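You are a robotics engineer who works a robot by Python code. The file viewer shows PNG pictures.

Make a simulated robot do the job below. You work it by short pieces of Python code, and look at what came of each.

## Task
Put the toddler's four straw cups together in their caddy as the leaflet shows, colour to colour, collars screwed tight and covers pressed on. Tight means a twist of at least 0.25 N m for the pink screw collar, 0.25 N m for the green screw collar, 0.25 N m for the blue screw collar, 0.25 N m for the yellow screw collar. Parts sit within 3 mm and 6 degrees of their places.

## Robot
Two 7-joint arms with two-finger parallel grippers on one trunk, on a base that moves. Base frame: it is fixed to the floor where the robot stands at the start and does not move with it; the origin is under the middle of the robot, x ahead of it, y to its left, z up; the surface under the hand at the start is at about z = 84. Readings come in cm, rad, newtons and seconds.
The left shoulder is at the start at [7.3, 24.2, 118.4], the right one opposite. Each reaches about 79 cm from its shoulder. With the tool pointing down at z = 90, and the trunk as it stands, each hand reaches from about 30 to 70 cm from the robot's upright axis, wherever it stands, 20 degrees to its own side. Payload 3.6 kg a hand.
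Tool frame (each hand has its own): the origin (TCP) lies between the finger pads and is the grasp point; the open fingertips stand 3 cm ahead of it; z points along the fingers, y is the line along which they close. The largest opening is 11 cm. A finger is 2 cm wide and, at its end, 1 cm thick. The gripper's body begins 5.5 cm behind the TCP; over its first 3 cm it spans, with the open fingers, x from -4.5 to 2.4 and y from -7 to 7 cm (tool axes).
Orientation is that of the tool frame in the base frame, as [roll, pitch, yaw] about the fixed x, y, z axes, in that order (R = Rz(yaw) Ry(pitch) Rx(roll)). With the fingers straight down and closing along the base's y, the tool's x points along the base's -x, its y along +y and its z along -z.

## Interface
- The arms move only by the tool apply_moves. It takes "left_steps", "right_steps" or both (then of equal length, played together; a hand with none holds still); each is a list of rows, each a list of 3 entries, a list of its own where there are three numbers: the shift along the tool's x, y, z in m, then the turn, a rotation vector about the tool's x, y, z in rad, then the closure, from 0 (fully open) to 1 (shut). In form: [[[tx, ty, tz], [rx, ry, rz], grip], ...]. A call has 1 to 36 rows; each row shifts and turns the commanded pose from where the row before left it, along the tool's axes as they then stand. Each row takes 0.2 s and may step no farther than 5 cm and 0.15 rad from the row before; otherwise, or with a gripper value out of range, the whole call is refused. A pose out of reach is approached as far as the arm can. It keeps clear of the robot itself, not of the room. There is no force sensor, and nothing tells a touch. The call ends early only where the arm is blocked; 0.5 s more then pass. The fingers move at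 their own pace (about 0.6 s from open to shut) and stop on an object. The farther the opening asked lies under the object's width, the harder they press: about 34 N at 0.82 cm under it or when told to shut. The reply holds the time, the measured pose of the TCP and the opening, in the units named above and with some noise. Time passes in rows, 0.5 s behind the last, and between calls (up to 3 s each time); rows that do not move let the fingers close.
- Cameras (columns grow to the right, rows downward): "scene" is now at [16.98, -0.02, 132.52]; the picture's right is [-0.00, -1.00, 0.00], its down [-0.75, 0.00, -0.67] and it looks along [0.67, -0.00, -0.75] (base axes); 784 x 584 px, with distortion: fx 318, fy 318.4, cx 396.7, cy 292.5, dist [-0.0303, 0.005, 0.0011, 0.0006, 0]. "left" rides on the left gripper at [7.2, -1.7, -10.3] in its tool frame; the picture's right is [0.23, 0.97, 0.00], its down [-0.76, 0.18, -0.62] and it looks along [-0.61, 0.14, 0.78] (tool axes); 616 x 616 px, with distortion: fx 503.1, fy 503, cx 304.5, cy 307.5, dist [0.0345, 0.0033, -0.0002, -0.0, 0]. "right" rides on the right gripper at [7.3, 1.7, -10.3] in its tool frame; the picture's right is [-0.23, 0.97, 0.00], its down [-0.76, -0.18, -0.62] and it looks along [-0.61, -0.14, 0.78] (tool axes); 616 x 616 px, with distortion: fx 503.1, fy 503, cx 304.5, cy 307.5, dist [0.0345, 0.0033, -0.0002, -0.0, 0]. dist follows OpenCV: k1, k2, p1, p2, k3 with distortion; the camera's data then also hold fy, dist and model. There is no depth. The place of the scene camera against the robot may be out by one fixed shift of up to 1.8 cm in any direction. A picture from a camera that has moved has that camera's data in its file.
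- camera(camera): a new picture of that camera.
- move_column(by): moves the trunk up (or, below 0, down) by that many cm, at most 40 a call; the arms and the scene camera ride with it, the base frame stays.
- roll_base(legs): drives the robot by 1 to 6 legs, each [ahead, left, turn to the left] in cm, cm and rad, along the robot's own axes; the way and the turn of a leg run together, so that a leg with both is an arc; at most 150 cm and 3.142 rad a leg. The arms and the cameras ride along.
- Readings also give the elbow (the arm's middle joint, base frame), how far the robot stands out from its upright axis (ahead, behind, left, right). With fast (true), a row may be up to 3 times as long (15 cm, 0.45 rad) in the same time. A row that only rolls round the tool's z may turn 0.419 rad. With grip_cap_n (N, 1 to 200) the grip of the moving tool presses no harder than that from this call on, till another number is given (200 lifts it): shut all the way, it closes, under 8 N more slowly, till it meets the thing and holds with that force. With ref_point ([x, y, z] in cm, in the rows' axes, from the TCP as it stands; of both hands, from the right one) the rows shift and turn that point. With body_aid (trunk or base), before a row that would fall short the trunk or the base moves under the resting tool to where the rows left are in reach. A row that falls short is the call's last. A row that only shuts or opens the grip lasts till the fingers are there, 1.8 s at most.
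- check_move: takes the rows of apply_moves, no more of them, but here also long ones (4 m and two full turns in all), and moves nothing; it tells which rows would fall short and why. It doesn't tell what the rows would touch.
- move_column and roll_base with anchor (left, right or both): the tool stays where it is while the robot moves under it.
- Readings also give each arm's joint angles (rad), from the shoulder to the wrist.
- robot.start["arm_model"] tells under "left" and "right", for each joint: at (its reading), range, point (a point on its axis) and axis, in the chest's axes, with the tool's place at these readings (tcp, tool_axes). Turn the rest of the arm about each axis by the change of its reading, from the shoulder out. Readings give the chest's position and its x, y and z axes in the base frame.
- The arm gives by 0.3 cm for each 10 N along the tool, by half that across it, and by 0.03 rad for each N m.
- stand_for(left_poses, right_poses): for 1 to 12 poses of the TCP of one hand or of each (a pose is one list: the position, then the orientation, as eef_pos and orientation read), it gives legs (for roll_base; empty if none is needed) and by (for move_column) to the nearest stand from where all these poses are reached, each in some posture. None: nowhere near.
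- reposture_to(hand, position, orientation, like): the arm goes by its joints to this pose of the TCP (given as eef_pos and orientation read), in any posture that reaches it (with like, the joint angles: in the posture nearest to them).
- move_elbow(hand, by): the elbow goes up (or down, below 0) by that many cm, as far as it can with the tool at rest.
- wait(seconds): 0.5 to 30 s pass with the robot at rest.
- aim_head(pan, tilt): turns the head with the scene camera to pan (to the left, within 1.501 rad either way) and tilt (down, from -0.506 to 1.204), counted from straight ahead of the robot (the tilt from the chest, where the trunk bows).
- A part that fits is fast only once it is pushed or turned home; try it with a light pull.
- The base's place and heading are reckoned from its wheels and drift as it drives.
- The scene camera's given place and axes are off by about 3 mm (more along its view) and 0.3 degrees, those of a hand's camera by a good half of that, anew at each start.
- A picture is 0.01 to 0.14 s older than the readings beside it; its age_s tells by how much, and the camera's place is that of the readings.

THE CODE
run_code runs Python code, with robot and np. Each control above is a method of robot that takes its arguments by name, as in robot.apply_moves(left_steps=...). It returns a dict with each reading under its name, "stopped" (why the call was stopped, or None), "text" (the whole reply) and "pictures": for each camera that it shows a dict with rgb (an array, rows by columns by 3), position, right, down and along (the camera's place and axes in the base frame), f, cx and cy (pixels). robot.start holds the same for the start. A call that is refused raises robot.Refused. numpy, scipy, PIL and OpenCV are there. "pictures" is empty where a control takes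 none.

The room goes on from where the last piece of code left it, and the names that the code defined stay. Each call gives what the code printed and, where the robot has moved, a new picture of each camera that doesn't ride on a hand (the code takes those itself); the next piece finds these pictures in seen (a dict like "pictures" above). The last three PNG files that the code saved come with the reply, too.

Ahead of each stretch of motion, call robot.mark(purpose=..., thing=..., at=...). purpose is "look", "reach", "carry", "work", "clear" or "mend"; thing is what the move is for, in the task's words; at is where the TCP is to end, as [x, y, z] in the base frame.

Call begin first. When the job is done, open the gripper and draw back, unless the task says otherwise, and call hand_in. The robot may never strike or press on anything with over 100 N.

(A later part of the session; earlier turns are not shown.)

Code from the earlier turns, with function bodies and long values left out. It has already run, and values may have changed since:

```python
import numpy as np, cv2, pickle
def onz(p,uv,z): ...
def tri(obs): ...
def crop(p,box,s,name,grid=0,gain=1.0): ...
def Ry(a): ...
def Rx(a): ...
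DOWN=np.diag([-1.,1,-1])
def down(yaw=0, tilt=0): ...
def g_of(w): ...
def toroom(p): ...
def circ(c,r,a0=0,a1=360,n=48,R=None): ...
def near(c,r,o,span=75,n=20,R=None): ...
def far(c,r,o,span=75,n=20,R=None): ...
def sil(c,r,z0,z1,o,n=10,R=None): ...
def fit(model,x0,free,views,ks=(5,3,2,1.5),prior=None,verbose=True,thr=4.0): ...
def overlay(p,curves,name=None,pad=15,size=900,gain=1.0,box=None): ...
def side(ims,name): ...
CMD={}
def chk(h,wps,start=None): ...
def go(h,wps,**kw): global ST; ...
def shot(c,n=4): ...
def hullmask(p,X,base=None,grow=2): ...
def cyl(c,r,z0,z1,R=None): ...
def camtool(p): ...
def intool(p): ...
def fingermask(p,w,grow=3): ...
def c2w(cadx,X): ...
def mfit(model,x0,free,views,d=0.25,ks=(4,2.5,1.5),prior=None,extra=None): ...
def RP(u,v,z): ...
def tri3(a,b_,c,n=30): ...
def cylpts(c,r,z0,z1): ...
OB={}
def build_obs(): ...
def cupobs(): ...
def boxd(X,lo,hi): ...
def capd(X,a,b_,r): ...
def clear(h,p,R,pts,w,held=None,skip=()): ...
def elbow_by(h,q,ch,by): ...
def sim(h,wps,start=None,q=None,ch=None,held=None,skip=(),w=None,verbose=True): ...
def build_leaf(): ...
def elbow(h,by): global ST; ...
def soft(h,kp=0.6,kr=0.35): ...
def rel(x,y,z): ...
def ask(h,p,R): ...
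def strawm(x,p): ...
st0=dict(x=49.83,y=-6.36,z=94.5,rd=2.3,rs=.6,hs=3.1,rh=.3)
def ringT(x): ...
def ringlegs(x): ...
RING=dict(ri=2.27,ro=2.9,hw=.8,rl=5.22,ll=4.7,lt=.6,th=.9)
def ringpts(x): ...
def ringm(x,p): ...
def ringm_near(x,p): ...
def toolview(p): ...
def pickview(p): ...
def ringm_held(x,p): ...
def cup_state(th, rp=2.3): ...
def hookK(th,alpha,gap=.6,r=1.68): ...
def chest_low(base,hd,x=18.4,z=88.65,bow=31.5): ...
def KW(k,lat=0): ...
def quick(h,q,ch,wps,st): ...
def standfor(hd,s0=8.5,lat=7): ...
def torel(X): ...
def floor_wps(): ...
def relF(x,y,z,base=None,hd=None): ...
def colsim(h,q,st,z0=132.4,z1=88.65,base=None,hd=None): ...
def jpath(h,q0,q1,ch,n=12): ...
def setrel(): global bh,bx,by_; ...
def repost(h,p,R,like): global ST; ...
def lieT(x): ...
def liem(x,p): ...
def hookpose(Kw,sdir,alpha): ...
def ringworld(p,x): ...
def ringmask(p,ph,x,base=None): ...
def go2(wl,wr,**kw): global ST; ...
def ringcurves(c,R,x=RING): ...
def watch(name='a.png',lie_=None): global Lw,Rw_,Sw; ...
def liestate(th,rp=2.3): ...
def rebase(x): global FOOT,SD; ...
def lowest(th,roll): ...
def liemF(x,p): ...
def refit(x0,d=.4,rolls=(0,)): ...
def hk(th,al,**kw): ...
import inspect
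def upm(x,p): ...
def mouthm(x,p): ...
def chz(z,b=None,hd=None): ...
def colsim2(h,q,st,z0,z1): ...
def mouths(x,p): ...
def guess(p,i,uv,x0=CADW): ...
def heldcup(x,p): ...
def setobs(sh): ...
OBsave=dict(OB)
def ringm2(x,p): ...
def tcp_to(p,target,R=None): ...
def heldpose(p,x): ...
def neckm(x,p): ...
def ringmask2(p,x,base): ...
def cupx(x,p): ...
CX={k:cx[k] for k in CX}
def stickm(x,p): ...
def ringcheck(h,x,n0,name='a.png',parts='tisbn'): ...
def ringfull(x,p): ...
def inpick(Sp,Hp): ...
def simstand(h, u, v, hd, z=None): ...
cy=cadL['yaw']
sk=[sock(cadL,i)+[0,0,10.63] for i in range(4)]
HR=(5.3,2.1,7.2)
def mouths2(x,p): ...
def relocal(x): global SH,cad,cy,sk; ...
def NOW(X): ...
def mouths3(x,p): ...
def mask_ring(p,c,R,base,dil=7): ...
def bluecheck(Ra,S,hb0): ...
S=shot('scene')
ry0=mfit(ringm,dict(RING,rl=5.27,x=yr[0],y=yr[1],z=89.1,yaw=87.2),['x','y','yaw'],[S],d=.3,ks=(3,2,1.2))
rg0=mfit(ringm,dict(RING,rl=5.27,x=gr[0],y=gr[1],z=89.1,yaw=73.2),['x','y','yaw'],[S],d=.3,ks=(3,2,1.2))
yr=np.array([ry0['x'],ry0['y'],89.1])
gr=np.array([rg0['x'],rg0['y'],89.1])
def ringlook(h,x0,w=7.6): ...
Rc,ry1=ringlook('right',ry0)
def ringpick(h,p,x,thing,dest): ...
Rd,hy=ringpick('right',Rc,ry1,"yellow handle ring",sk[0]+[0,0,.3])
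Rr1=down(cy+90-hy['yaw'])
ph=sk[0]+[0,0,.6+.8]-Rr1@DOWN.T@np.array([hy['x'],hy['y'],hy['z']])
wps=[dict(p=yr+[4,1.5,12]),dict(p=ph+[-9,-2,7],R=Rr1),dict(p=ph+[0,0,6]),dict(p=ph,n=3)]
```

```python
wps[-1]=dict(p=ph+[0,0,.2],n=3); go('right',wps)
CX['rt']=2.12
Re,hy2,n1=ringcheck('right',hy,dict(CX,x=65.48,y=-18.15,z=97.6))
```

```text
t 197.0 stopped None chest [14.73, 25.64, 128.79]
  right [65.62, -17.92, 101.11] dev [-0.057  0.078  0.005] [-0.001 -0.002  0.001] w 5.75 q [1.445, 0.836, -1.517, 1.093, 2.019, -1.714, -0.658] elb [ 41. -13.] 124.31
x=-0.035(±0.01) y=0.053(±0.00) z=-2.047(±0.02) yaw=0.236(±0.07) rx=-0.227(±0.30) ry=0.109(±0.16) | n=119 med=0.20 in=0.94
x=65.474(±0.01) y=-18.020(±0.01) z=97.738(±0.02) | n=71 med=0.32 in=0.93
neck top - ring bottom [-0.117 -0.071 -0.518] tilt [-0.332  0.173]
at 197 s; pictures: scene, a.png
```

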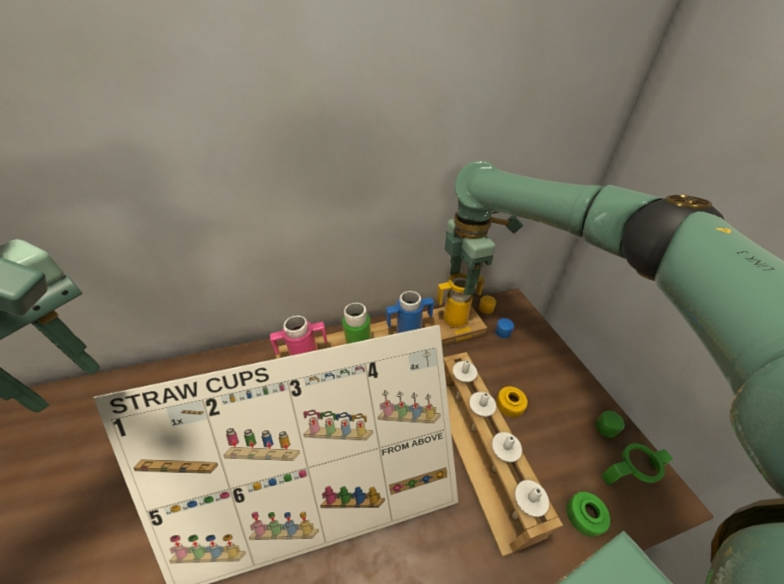

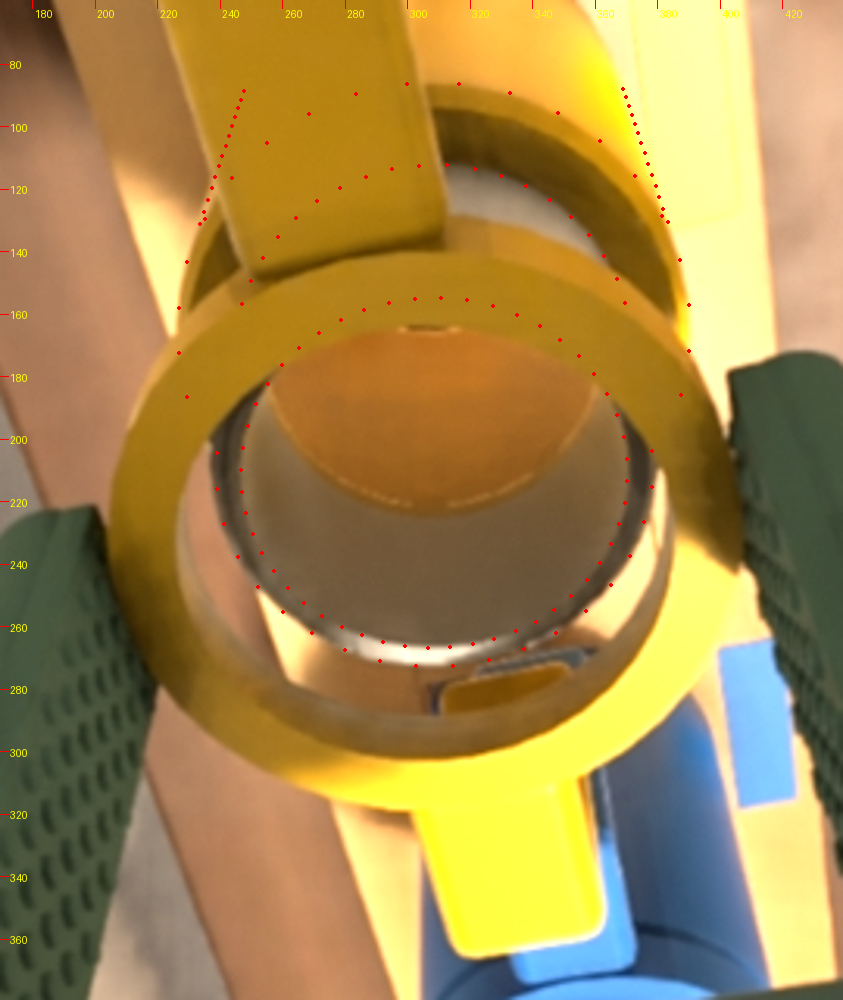

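```python
def ringseat(h,x,n1,e):
    go(h,[dict(d=[e[0],e[1],-.3],n=1),dict(d=[0,0,e[2]-.15],n=2)])
    p,x2,n2=ringcheck(h,x,n1); c,Rr=heldpose(p,x2); e2=np.array([n2['x'],n2['y'],n2['z']])-(c-.8*Rr[:,2])
    if e2[2]<.25 or abs(x2['z']-x['z'])>.1 or abs(x2['ry']-x['ry'])>2: print('NOT entered'); return None
    go(h,[dict(d=[e2[0]*.5,e2[1]*.5,-.8],n=1),dict(d=[0,0,-(2.73-e2[2]+.2-.8)],n=3)])
    p=shot(h); p['mask']=fingermask(p,5.7); p['cparts']='ti'; n4=mfit(cupx,n2,['x','y','z'],[p],d=.1)
    T=intool(p); T['mask']=hullmask(p,cyl([n4['x'],n4['y'],n4['z']],2.25,-2,0),fingermask(p,5.7),3)
    x4=fit(ringm2,x2,['x','y','z','yaw','ry'],[T],ks=(3,2,1.5)); c,Rr=heldpose(p,x4)
    print('neck top - ring bottom',np.array([n4['x'],n4['y'],n4['z']])-(c-.8*Rr[:,2]),'tilt',np.degrees(Rr[:2,2]),'yaw',(np.degrees(np.arctan2(Rr[1,0],Rr[0,0]))-cy)%180)
    crop(p,(170,20,440,400),2.4,'b.png',20,1.2); return p,n4
res=ringseat('right',hy2,n1,[-.117,-.04,-.52])
```

```text
t 197.8 stopped None chest [14.75, 25.65, 128.79]
  right [65.52, -17.97, 100.13] dev [-0.04   0.068 -0.005] [-0.001 -0.     0.001] w 5.75 q [1.426, 0.834, -1.513, 1.084, 2.004, -1.691, -0.672] elb [ 41. -13.] 124.16
x=-0.035(±0.01) y=0.051(±0.00) z=-2.050(±0.02) yaw=0.240(±0.07) rx=-0.177(±0.25) ry=0.153(±0.17) | n=116 med=0.20 in=0.92
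x=65.531(±0.00) y=-18.021(±0.01) z=97.422(±0.02) | n=64 med=0.22 in=0.92
neck top - ring bottom [-0.004 -0.003  0.407] tilt [-0.118  0.219]
t 199.0 stopped None chest [14.66, 25.53, 129.08]
  right [65.5, -17.91, 97.79] dev [-0.058  0.129  0.178] [-0.002 -0.002  0.001] w 5.76 q [1.393, 0.808, -1.543, 1.037, 1.979, -1.614, -0.723] elb [ 41. -12.] 123.03
x=65.505(±0.01) y=-17.916(±0.01) z=97.528(±0.02) | n=66 med=0.22 in=0.88
x=-0.004(±0.02) y=0.044(±0.01) z=-2.081(±0.04) yaw=0.319(±0.15) ry=0.179(±0.25) | n=39 med=0.24 in=0.95
neck top - ring bottom [-0.017  0.068  2.715] tilt [-0.214  0.287] yaw 90.50342341009265
at 199 s; pictures: scene, a.png, b.png
```

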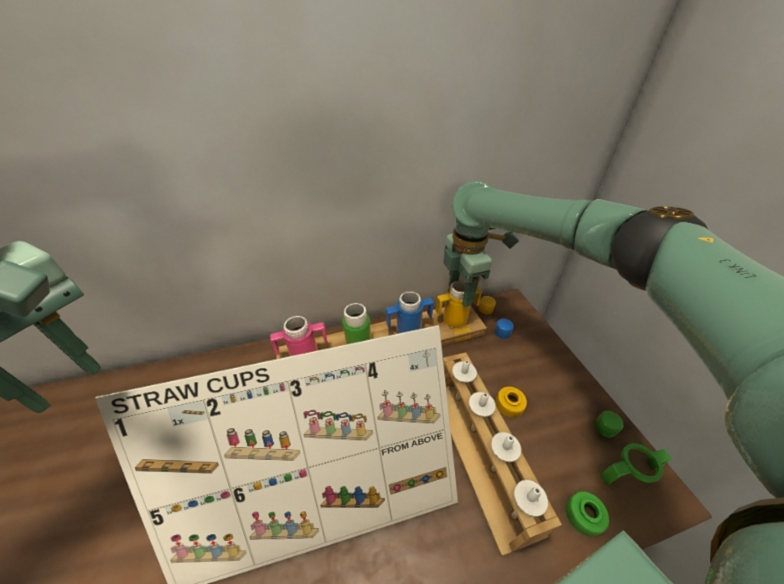

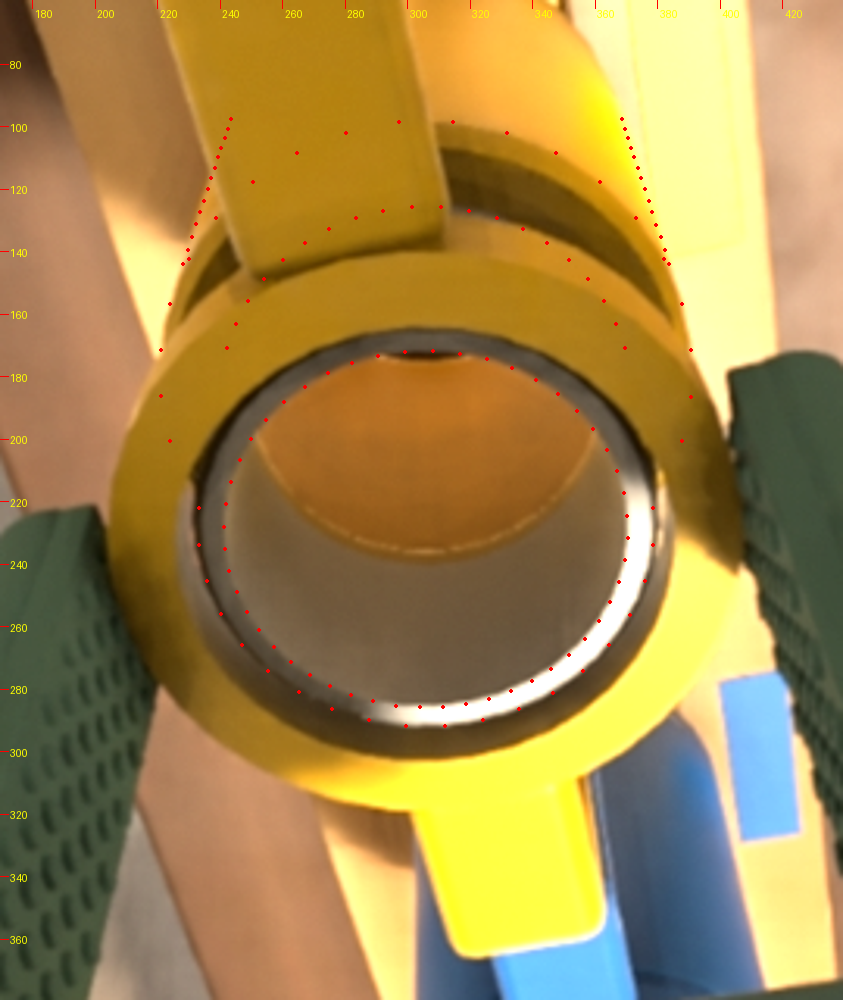

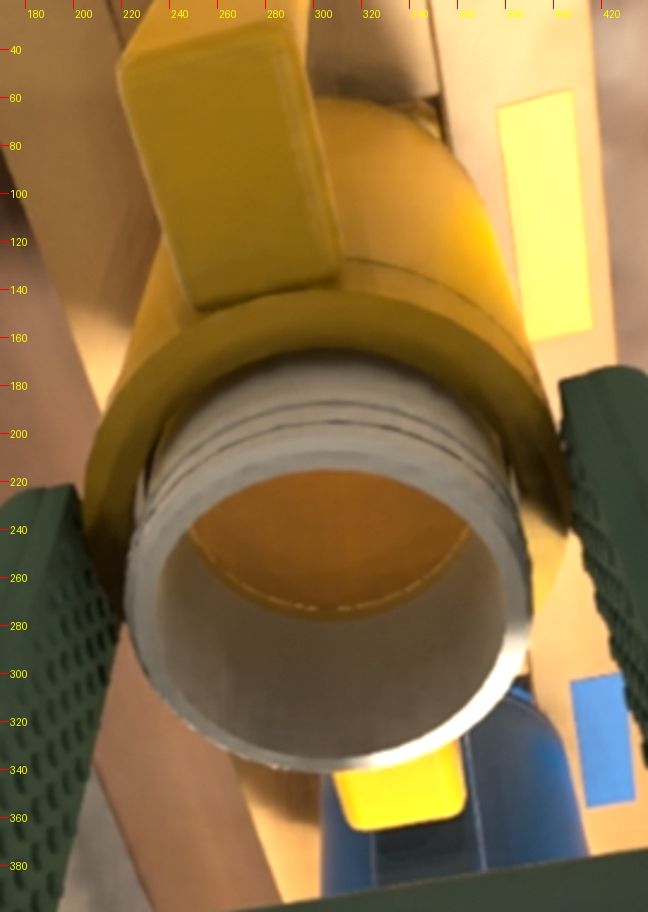

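```python
OB.pop('yring',None); OBsave.pop('yring',None)
w1=[dict(g=g_of(7.4),g0=g_of(7.4),d=[0,0,.2],n=2),dict(d=[0,0,5.5])]
w2=[dict(p=gr+[8,1.5,13],R=down(rg0['yaw']),g=g_of(7.6)),dict(p=gr+[0,0,6.5])]
sim('right',w1+w2,skip=('cup0','gring')); r=chk('right',w1+w2)
if 'every row' in r['text']:
    robot.mark(purpose="clear",thing="yellow handle ring",at=[float(v) for v in CMD['right'][0]+[0,0,5.7]]); go('right',w1)
    robot.mark(purpose="reach",thing="green handle ring",at=[float(v) for v in gr+[0,0,2.1]]); go('right',w2); soft('right')
    Rf,rg1=ringlook('right',rg0)
```

```text
[67.9 -3.9] 97.8 err 0.0 lim 0.88 q6min 1.62 q [ 1.39  0.81 -1.54  1.03  1.98 -1.62 -0.72] elb [ 41. -12.] 123 backwall:=4.5
[67.9 -3.9] 103.3 err 0.0 lim 0.80 q6min 1.65 q [ 1.5   0.85 -1.54  1.1   2.06 -1.75 -0.64] elb [ 41. -13.] 126 backwall:=4.5
[ 35.4 -15.9] 102.1 err 0.0 lim 0.22 q6min 1.47 q [ 1.39  1.98 -1.7   2.29  1.83 -1.47 -0.58] elb [ 10. -26.] 131 backwall:=5.9
[ 27.9 -19.1] 95.6 err 0.0 lim 0.21 q6min 1.16 q [ 1.39  2.14 -2.02  2.27  1.53 -1.16 -0.81] elb [  5. -25.] 131 gcover:fing=5.2
16 rows: every row is in reach
t 200.2 stopped None chest [14.69, 25.52, 129.07]
  right [65.57, -17.83, 103.35] dev [0.012 0.209 0.038] [-0.002 -0.002  0.001] w 7.43 q [1.489, 0.852, -1.529, 1.119, 2.054, -1.759, -0.627] elb [ 40. -13.] 125.57
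t 203.2 stopped None chest [14.71, 25.51, 129.08]
  right [23.26, -24.33, 95.78] dev [-0.036  0.183  0.18 ] [-0.002 -0.    -0.   ] w 7.51 q [1.429, 2.154, -2.037, 2.281, 1.534, -1.19, -0.813] elb [  4. -25.] 130.84
x=23.329(±0.00) y=-24.567(±0.01) z=89.205(±0.02) yaw=74.056(±0.10) | n=141 med=0.20 in=0.95
in tool [ 0.158 -0.128  6.595]
at 203 s; pictures: scene, a.png
```

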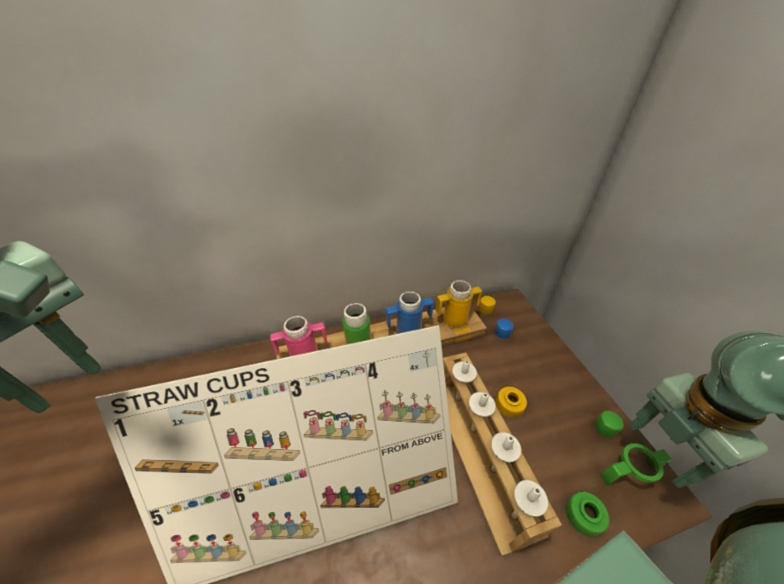

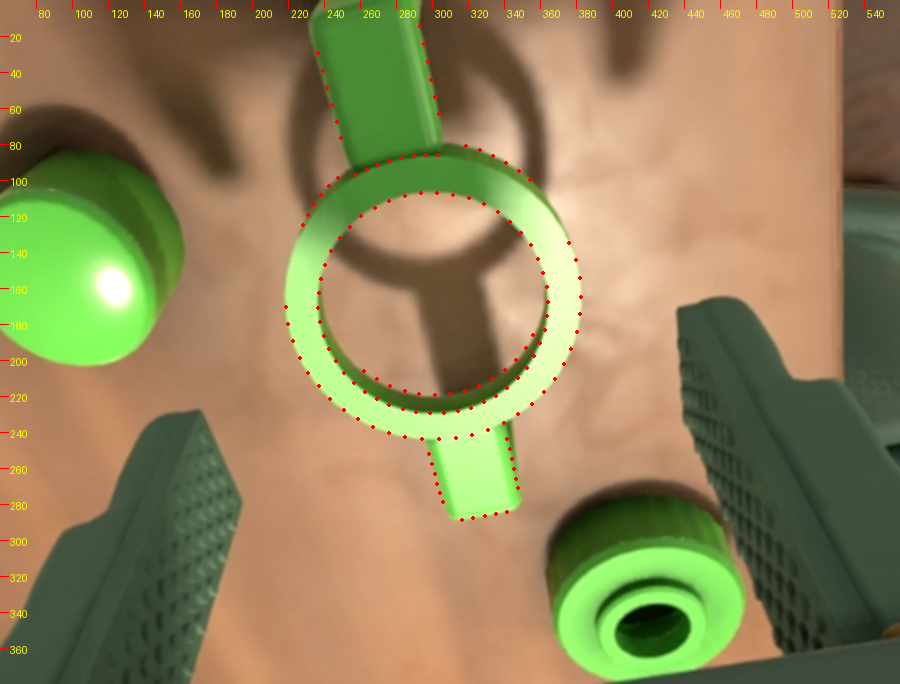

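```python
Rg_,hg=ringpick('right',Rf,rg1,"green handle ring",sk[2]+[0,0,.3])
Rr1=down(cy+90-hg['yaw']); ph=sk[2]+[-.15,0,.8+.8]-Rr1@DOWN.T@np.array([hg['x'],hg['y'],hg['z']])
wps=[dict(p=gr+[1,0,9]),dict(p=RP(48,-10,107)),dict(p=RP(62,7,108),R=Rr1),dict(p=ph+[0,0,6]),dict(p=ph,n=3)]
sim('right',wps,held=HR,skip=('gring',),w=5.8); chk('right',wps);
```

```text
t 204.9 stopped None chest [14.72, 25.61, 128.82]
  right [23.35, -24.78, 91.21] dev [-0.005 -0.19  -0.003] [0.001 0.004 0.002] w 6.74 q [1.466, 2.058, -2.201, 2.189, 1.405, -1.054, -0.799] elb [  7. -26.] 129.09
t 206.2 stopped None chest [14.73, 25.6, 128.82]
  right [23.33, -24.8, 91.21] dev [-0.025 -0.21  -0.003] [0.001 0.004 0.002] w 5.74 q [1.464, 2.058, -2.199, 2.189, 1.407, -1.054, -0.799] elb [  7. -26.] 129.14
t 207.1 stopped None chest [14.73, 25.59, 128.82]
  right [23.31, -24.78, 93.38] dev [-0.045 -0.19   0.167] [0.001 0.004 0.002] w 5.74 q [1.426, 2.098, -2.108, 2.229, 1.47, -1.108, -0.813] elb [  6. -25.] 130.43
x=0.076(±0.01) y=0.059(±0.00) z=-2.155(±0.02) yaw=-0.061(±0.07) rx=-0.695(±0.29) ry=0.126(±0.17) | n=129 med=0.23 in=0.90
[ 28.9 -18.9] 98.1 err 0.0 lim 0.20 q6min 1.14 q [ 1.38  2.16 -1.91  2.31  1.64 -1.26 -0.8 ] elb [  5. -25.] 132 gcover:held=0.4 gcol:held=4.2
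[ 48. -10.] 107.0 err 0.0 lim 0.20 q6min 1.29 q [ 1.45  1.54 -1.46  2.05  2.09 -1.81 -0.27] elb [ 24. -26.] 128 gcover:held=4.0 gcol:held=4.5
[62.  7.] 108.0 err 0.0 lim 0.49 q6min 1.82 q [ 1.54  0.84 -1.47  1.54  2.13 -1.94 -0.11] elb [ 41. -13.] 127 straw4:held=2.5 cup1:held=3.0 cup0:held=3.3
[67.2 20. ] 107.2 err 0.0 lim 0.73 q6min 1.93 q [ 1.55  0.39 -1.47  1.07  2.09 -1.93 -0.13] elb [46.  0.] 126 cup1:held=2.6 cup2:held=2.6 cup3:held=3.9
[67.2 20. ] 101.2 err 0.0 lim 0.77 q6min 1.80 q [ 1.44  0.36 -1.48  1.02  1.96 -1.8  -0.22] elb [45.  1.] 123 cup2:held=-2.4 cup1:held=3.7 cup3:held=3.9
21 rows: every row is in reach
at 207 s; pictures: scene, a.png
```

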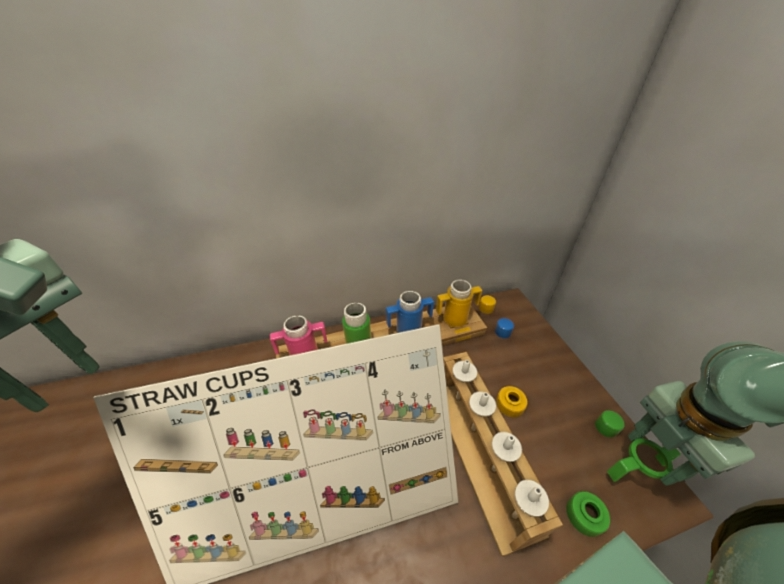

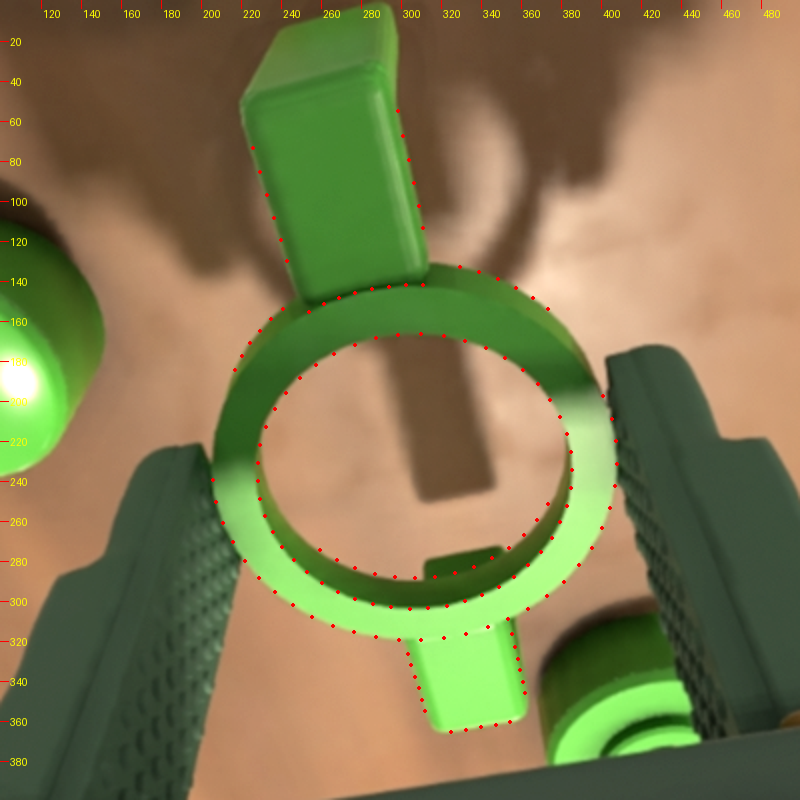

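```python
go('right',wps)
Rh,hg2,n1=ringcheck('right',hg,dict(CX,x=sk[2][0]-.15,y=sk[2][1],z=97.6))
```

```text
t 211.8 stopped None chest [14.75, 25.56, 128.65]
  right [70.0, 5.59, 100.97] dev [ 0.107  0.087 -0.215] [-0.002  0.001  0.   ] w 5.74 q [1.454, 0.363, -1.496, 1.019, 1.976, -1.794, -0.218] elb [46.  1.] 123.21
x=0.077(±0.01) y=0.067(±0.00) z=-2.153(±0.02) yaw=-0.091(±0.07) rx=-0.420(±0.34) ry=0.313(±0.26) | n=122 med=0.36 in=0.85
x=69.795(±0.00) y=5.661(±0.01) z=97.600(±0.02) | n=75 med=0.24 in=0.88
neck top - ring bottom [-0.085  0.073 -0.44 ] tilt [-0.201  0.457]
at 212 s; pictures: scene, a.png
```

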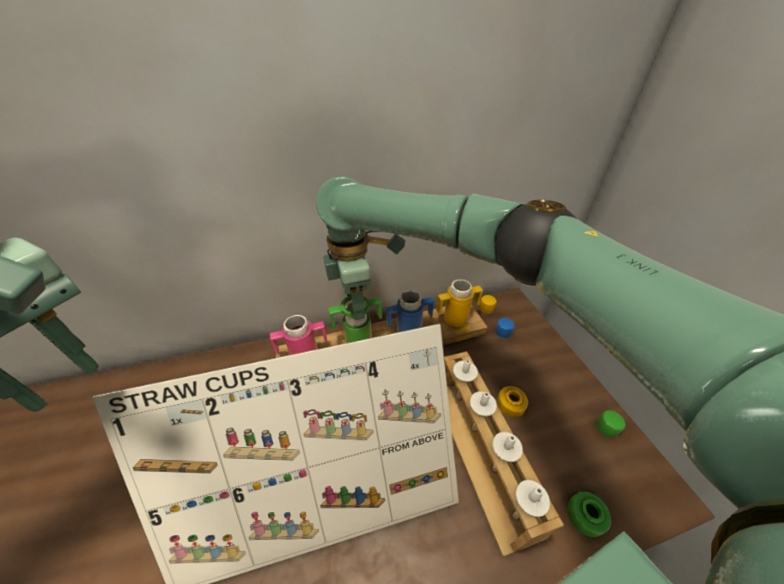

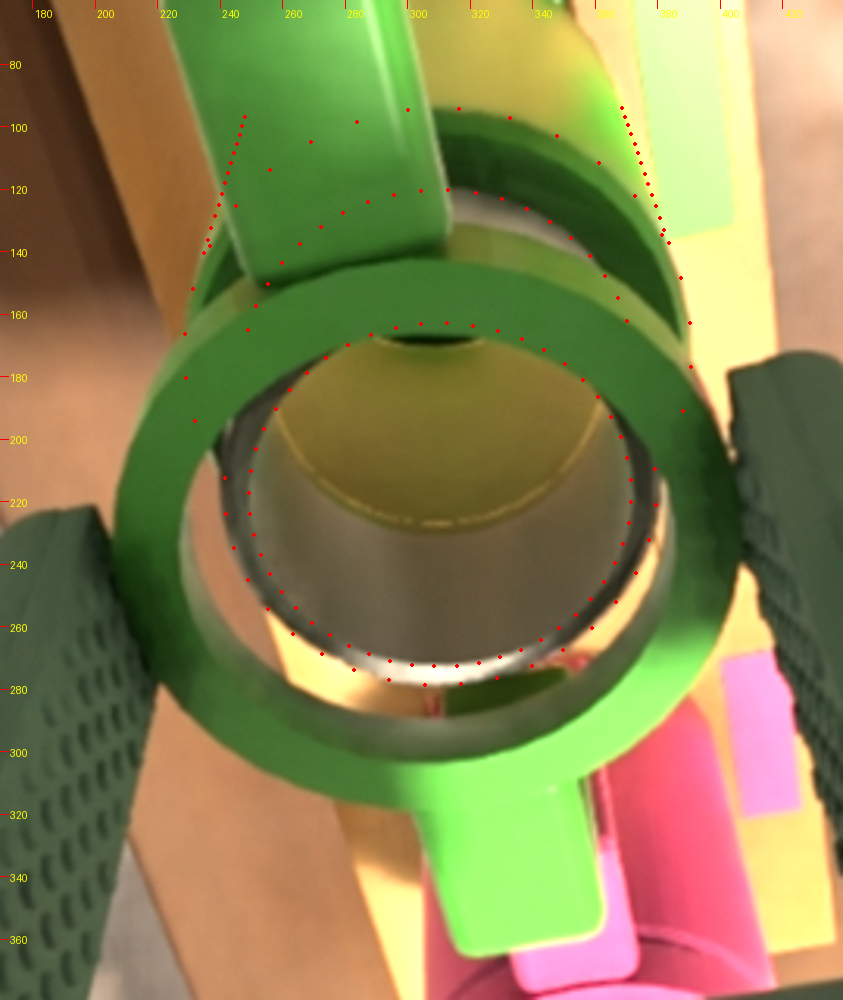

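```python
res=ringseat('right',hg2,n1,[-.085,.10,-.46])
```

```text
t 212.7 stopped None chest [14.75, 25.57, 128.65]
  right [69.8, 5.58, 100.19] dev [-0.008 -0.023 -0.085] [ 0.     0.003 -0.002] w 5.74 q [1.438, 0.361, -1.497, 1.019, 1.958, -1.777, -0.225] elb [45.  1.] 122.38
x=0.044(±0.01) y=0.063(±0.00) z=-2.099(±0.02) yaw=-0.188(±0.08) rx=-0.093(±0.29) ry=0.911(±0.21) | n=119 med=0.28 in=0.92
x=69.895(±0.01) y=5.643(±0.01) z=97.495(±0.03) | n=60 med=0.39 in=0.93
neck top - ring bottom [0.09  0.028 0.348] tilt [0.237 1.045]
t 213.8 stopped None chest [14.7, 25.57, 128.67]
  right [69.98, 5.7, 97.94] dev [0.127 0.083 0.247] [-0.002  0.001 -0.002] w 5.74 q [1.396, 0.337, -1.494, 0.965, 1.909, -1.728, -0.272] elb [45.  2.] 121.57
x=69.770(±0.01) y=5.621(±0.01) z=97.645(±0.01) | n=67 med=0.17 in=0.88
x=0.057(±0.02) y=0.074(±0.01) z=-2.093(±0.04) yaw=-0.100(±0.10) ry=0.447(±0.23) | n=42 med=0.17 in=0.90
neck top - ring bottom [-0.024  0.011  2.661] tilt [0.118 0.603] yaw 89.84337706063002
at 214 s; pictures: scene, a.png, b.png
```

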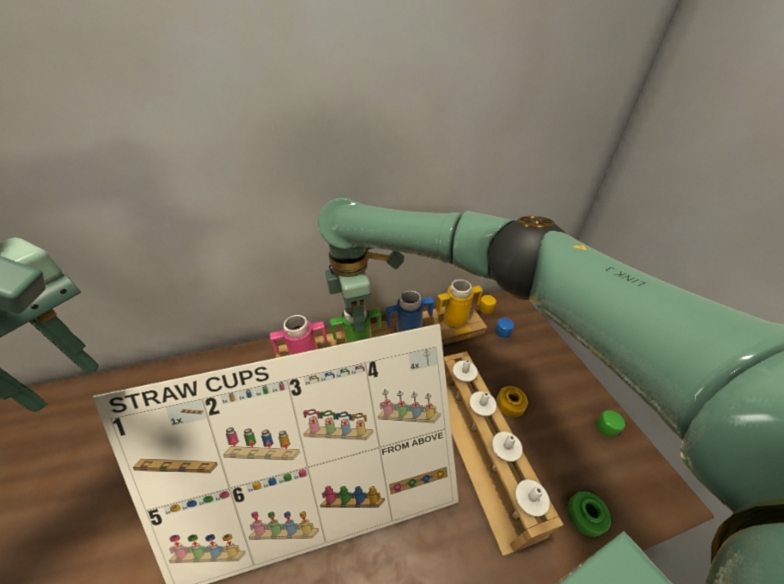

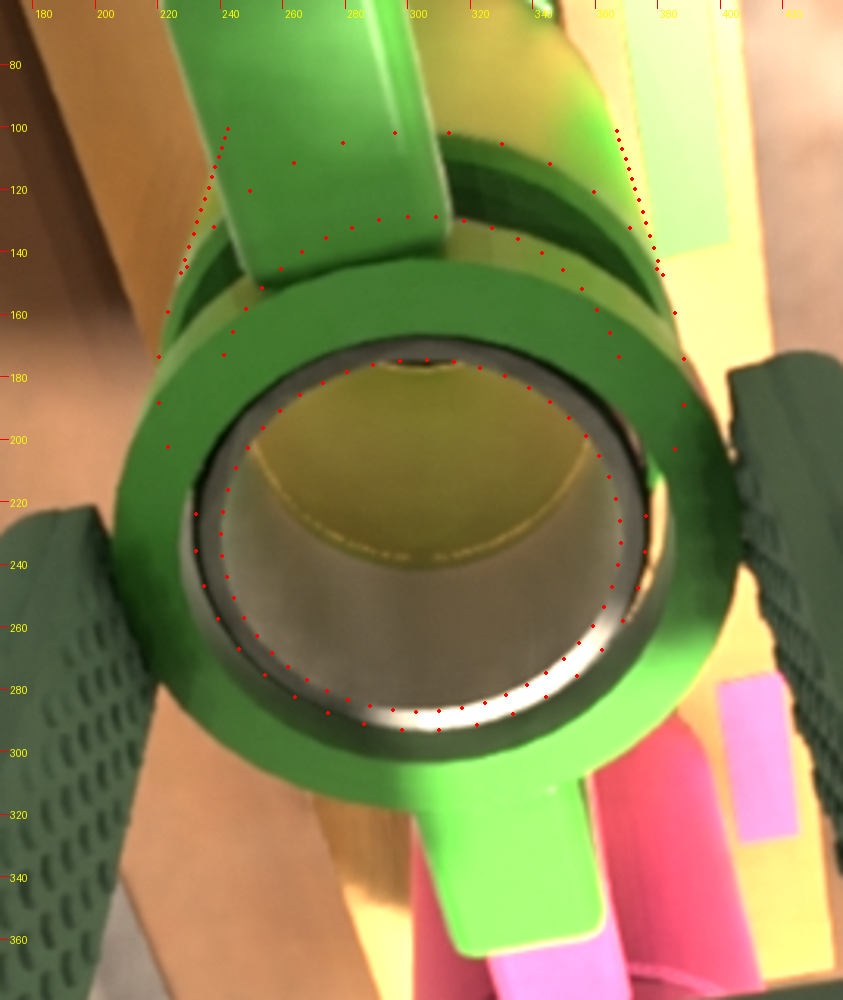

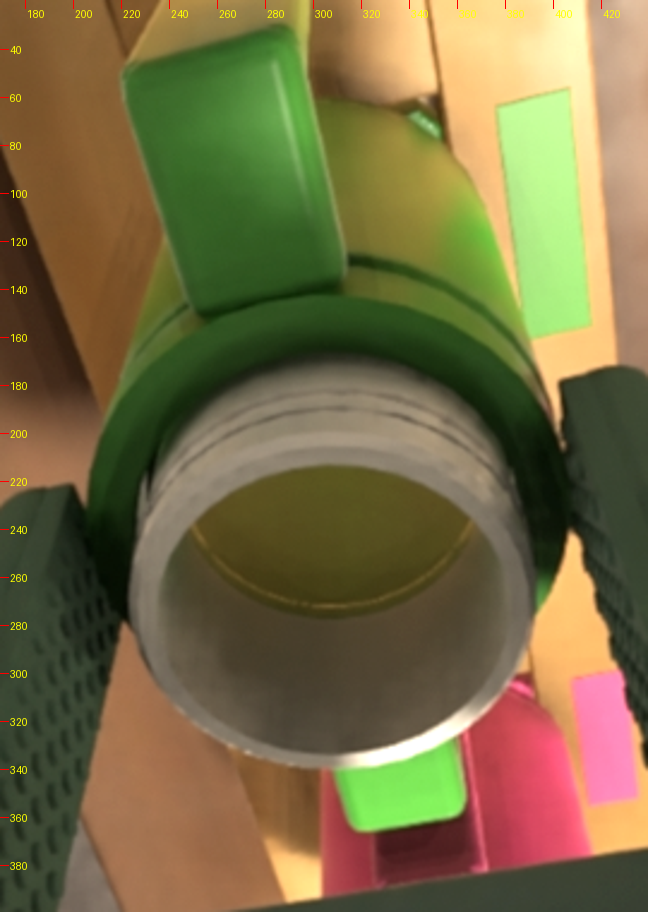

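```python
OB.pop('gring',None); OBsave.pop('gring',None)
S=shot('scene'); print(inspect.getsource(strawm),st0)
STR=[]
for uv in ((532,499),(506,447),(483,404),(464,371)):
    X=onz(S,uv,94.9); x=fit(lambda x,p:[circ([x['x'],x['y'],x['z']],2.15,n=40)],dict(x=X[0],y=X[1],z=94.85),['x','y'],[S],ks=(3,2,1.2)); STR.append(np.array([x['x'],x['y'],94.9])); print(toroom(STR[-1]))
print('leaf corner',toroom(onz(S,(439.5,324.3),110.7)),toroom(NOW(RP(48.9,11.3,110.8))),'foot',toroom(onz(S,(457,503),84.4)))
HS=(2.2,3.2,12.7); Rs=down(cy+90)
wps=[dict(g=g_of(7.4),g0=g_of(7.4),d=[0,0,.2],n=2,skip=('cup2',)),dict(d=[0,0,6]),dict(p=RP(60,4,106),g=g_of(3.5),skip=()),dict(p=STR[3]+[0,0,8],skip=('straw4',)),dict(p=STR[3]+[0,0,3.25],skip=('straw4','rack')),dict(d=[0,0,13],g=g_of(1.1),held=HS),dict(p=sk[1]+[0,0,14.2],skip=('straw4',)),dict(p=sk[1]+[0,0,3.5],held=None),dict(d=[0,0,4]),
     dict(p=RP(55,1,106)),dict(p=STR[2]+[0,0,8],skip=('straw4','straw3')),dict(p=STR[2]+[0,0,3.25],skip=('straw4','straw3','rack')),dict(d=[0,0,13],held=HS),dict(p=sk[0]+[0,0,14.2]),dict(p=sk[0]+[0,0,3.5],held=None)]
sim('right',wps)
side([overlay(S,[circ(s,2.15) for s in STR],size=800,gain=1.),crop(S,(300,190,420,340),6,None,10,1.2)],'a.png')
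```

```text
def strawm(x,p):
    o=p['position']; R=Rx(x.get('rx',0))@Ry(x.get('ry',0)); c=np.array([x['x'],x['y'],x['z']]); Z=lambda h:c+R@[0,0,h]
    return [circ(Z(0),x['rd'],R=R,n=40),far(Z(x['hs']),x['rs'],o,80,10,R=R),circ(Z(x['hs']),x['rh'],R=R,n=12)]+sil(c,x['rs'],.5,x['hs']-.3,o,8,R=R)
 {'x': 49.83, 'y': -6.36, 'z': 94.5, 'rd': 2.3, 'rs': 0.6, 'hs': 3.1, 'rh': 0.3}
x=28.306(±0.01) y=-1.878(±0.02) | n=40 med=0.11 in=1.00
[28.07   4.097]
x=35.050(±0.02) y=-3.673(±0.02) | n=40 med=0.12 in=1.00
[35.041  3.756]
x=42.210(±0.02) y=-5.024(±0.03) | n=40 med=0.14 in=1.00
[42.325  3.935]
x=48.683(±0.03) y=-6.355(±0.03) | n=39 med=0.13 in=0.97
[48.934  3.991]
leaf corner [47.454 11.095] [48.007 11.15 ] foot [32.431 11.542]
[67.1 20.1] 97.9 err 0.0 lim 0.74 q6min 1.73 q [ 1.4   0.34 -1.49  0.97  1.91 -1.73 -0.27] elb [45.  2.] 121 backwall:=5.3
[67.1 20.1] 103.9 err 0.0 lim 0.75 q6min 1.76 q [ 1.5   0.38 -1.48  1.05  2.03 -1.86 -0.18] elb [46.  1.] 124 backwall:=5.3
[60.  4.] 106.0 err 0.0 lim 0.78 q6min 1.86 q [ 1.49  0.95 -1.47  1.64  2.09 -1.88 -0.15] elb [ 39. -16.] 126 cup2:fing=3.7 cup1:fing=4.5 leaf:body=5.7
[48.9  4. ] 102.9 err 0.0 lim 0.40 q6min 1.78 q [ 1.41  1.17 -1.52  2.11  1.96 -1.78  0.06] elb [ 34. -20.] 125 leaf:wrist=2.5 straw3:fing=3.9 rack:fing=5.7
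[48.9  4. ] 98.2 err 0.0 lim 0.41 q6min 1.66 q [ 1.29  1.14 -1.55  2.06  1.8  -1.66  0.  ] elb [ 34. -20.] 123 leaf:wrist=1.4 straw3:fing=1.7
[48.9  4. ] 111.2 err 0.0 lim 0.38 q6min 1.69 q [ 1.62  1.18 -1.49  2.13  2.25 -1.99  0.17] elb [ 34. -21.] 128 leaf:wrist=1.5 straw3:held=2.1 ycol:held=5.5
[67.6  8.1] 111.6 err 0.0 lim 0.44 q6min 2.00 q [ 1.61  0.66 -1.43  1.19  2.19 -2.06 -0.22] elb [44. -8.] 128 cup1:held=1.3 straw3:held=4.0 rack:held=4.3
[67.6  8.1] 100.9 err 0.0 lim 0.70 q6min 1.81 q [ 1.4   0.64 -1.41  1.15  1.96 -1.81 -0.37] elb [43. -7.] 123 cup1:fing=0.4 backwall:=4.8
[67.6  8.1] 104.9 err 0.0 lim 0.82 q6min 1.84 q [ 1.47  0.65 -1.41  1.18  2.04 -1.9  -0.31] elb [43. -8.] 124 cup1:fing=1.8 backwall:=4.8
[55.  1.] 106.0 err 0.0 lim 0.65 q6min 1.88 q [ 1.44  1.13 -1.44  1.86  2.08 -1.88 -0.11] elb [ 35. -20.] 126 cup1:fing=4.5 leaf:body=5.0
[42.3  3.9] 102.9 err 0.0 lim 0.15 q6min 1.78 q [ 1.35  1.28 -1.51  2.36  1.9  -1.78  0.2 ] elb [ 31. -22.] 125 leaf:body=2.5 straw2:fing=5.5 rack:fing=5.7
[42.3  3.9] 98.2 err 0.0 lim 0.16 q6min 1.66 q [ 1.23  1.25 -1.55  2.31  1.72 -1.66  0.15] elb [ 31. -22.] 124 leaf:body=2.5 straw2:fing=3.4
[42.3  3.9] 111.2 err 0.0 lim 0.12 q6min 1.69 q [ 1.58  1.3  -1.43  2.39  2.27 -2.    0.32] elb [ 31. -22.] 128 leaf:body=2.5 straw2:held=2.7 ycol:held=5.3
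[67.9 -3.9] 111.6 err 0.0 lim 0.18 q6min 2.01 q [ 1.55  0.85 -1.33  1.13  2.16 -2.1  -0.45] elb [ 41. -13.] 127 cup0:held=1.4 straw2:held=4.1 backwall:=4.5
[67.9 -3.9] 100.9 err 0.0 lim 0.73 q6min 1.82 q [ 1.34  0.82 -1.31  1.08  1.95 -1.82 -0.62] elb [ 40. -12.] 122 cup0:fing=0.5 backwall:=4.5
at 214 s; pictures: a.png
```

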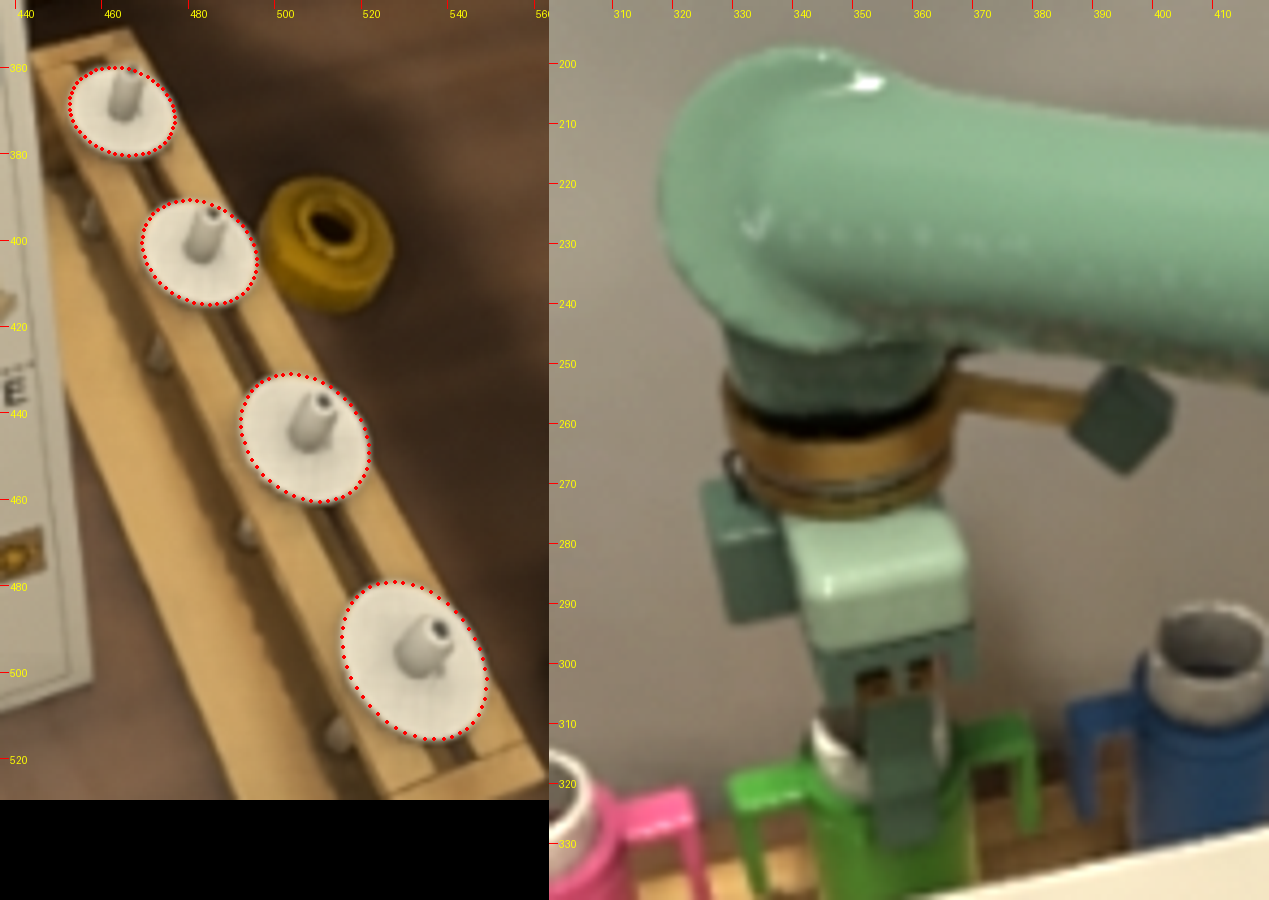

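```python
robot.mark(purpose="clear",thing="green handle ring",at=[float(v) for v in CMD['right'][0]+[0,0,6.2]]); go('right',wps[:2])
robot.mark(purpose="reach",thing="straw",at=[float(v) for v in STR[3]+[0,0,3.25]])
go('right',[dict(p=RP(60,5,105.5),g=g_of(4.5)),dict(p=STR[3]+[0,0,8.2],g=g_of(4.0))]); soft('right')
Ri=shot('right'); Ri['mask']=fingermask(Ri,4.0)
s0=dict(x=STR[3][0],y=STR[3][1],z=94.9,rd=2.15,rs=.55,hs=2.75,rh=.25)
overlay(Ri,strawm(s0,Ri),'a.png',size=1300,box=(100,0,520,320),gain=1.0)
```

```text
t 215.1 stopped None chest [14.76, 25.59, 128.83]
  right [69.99, 5.74, 103.84] dev [ 0.137  0.123 -0.053] [-0.002  0.001 -0.002] w 7.41 q [1.508, 0.375, -1.511, 1.054, 2.037, -1.84, -0.176] elb [46.  1.] 124.63
t 217.1 stopped None chest [14.72, 25.59, 128.84]
  right [48.77, -6.21, 102.96] dev [ 0.087  0.145 -0.14 ] [ 0.003  0.    -0.003] w 4.21 q [1.412, 1.171, -1.529, 2.11, 1.955, -1.77, 0.059] elb [ 34. -20.] 125.36
at 217 s; pictures: scene, a.png
```

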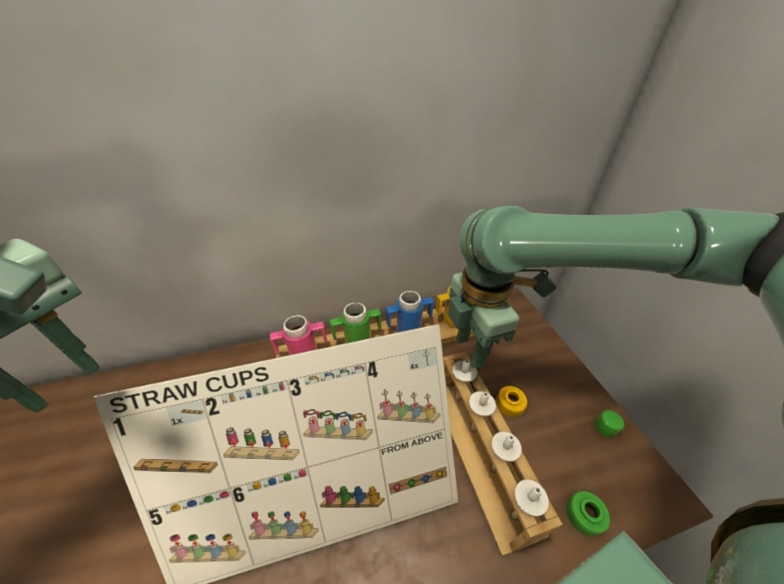

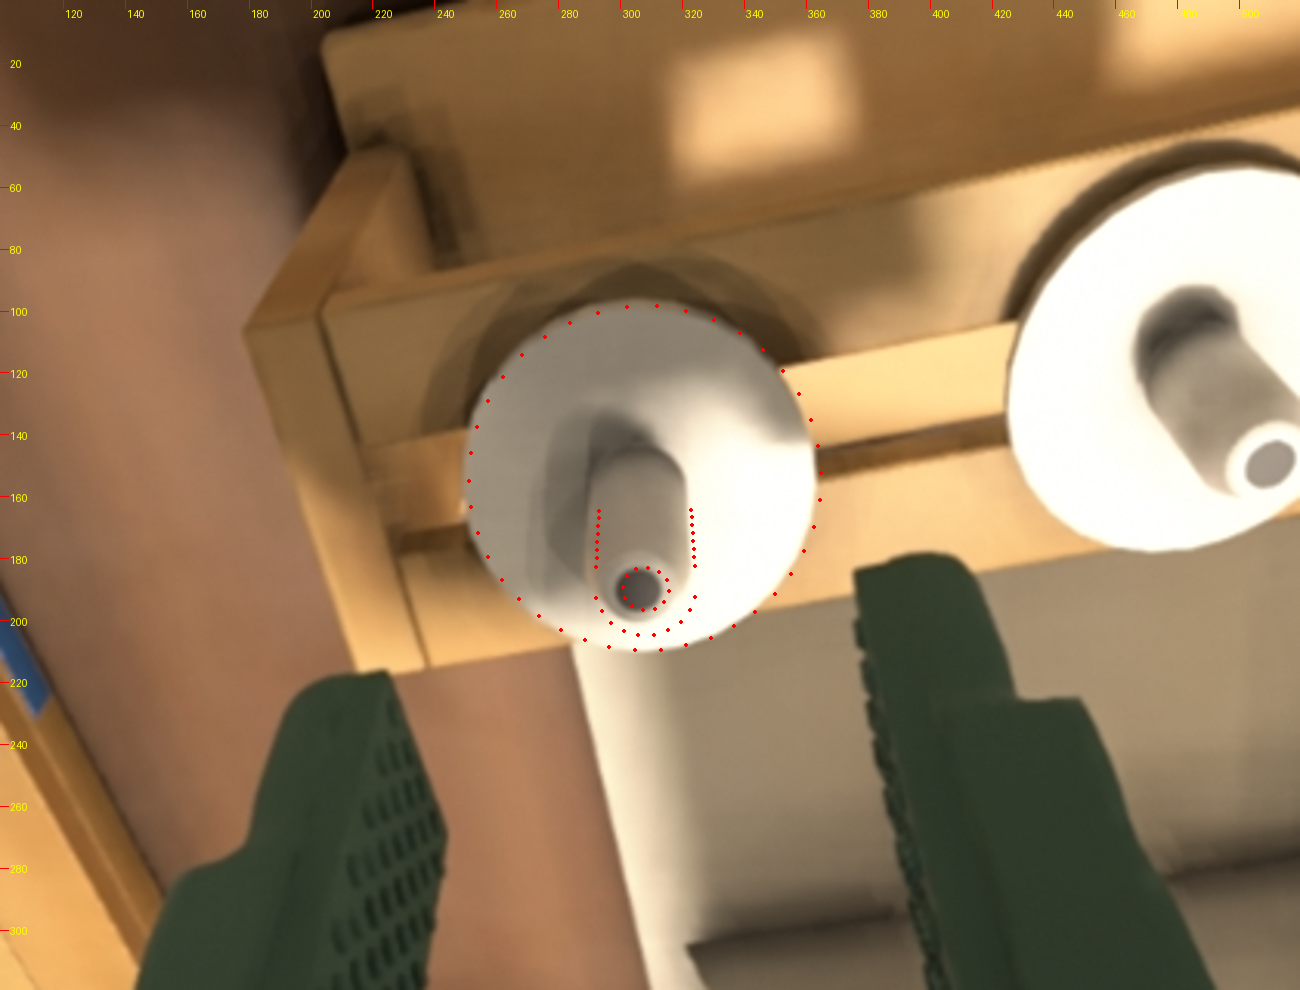

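```python
def strawm2(x,p):
    o=p['position']; R=Rx(x.get('rx',0))@Ry(x.get('ry',0)); c=np.array([x['x'],x['y'],x['z']]); Z=lambda h:c+R@[0,0,h]; parts=p.get('sparts','fnbsh'); out=[]
    if 'f' in parts: out+=[far(Z(0),x['rd'],o,88,24,R)]
    if 'n' in parts: out+=[near(Z(-x['td']),x['rd'],o,80,24,R)]
    if 'b' in parts: out+=[near(Z(0),x['rs'],o,70,10,R)]
    if 's' in parts: out+=sil(c,x['rs'],.3,x['hs']-.9,o,8,R=R)
    if 'h' in parts: out+=[circ(Z(x['hs']),x['rh'],R=R,n=14)]
    if 't' in parts: out+=sil(c,x['rt'],-x['L']+.2,-3.5,o,12,R=R)
    return out
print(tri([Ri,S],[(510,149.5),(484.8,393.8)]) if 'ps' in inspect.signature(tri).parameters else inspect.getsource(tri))
SM=dict(rd=2.15,td=.15,rs=.6,hs=2.75,rh=.28,rt=.4,L=9.4)
s4=mfit(strawm2,dict(SM,x=STR[3][0],y=STR[3][1],z=94.9),['x','y','rd','td','rs','hs','rh'],[Ri],d=.05)
s3_=mfit(strawm2,dict(s4,x=STR[2][0],y=STR[2][1],z=94.9),['x','y','z'],[Ri],d=.1)
overlay(Ri,strawm2(s4,Ri)+strawm2(s3_,Ri),'a.png',size=1500,gain=1.0)
```

```text
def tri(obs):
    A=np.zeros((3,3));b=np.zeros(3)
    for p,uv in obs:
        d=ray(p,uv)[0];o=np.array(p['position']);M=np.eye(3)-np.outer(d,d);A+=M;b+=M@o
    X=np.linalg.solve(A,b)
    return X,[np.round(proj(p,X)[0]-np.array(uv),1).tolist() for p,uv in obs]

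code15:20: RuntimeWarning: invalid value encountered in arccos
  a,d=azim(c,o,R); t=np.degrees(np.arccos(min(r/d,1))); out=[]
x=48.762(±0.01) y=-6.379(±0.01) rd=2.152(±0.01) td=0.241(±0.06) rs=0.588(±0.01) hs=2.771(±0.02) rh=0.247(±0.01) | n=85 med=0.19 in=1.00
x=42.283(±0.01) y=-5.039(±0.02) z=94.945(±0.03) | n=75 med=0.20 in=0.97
at 217 s; pictures: a.png
```

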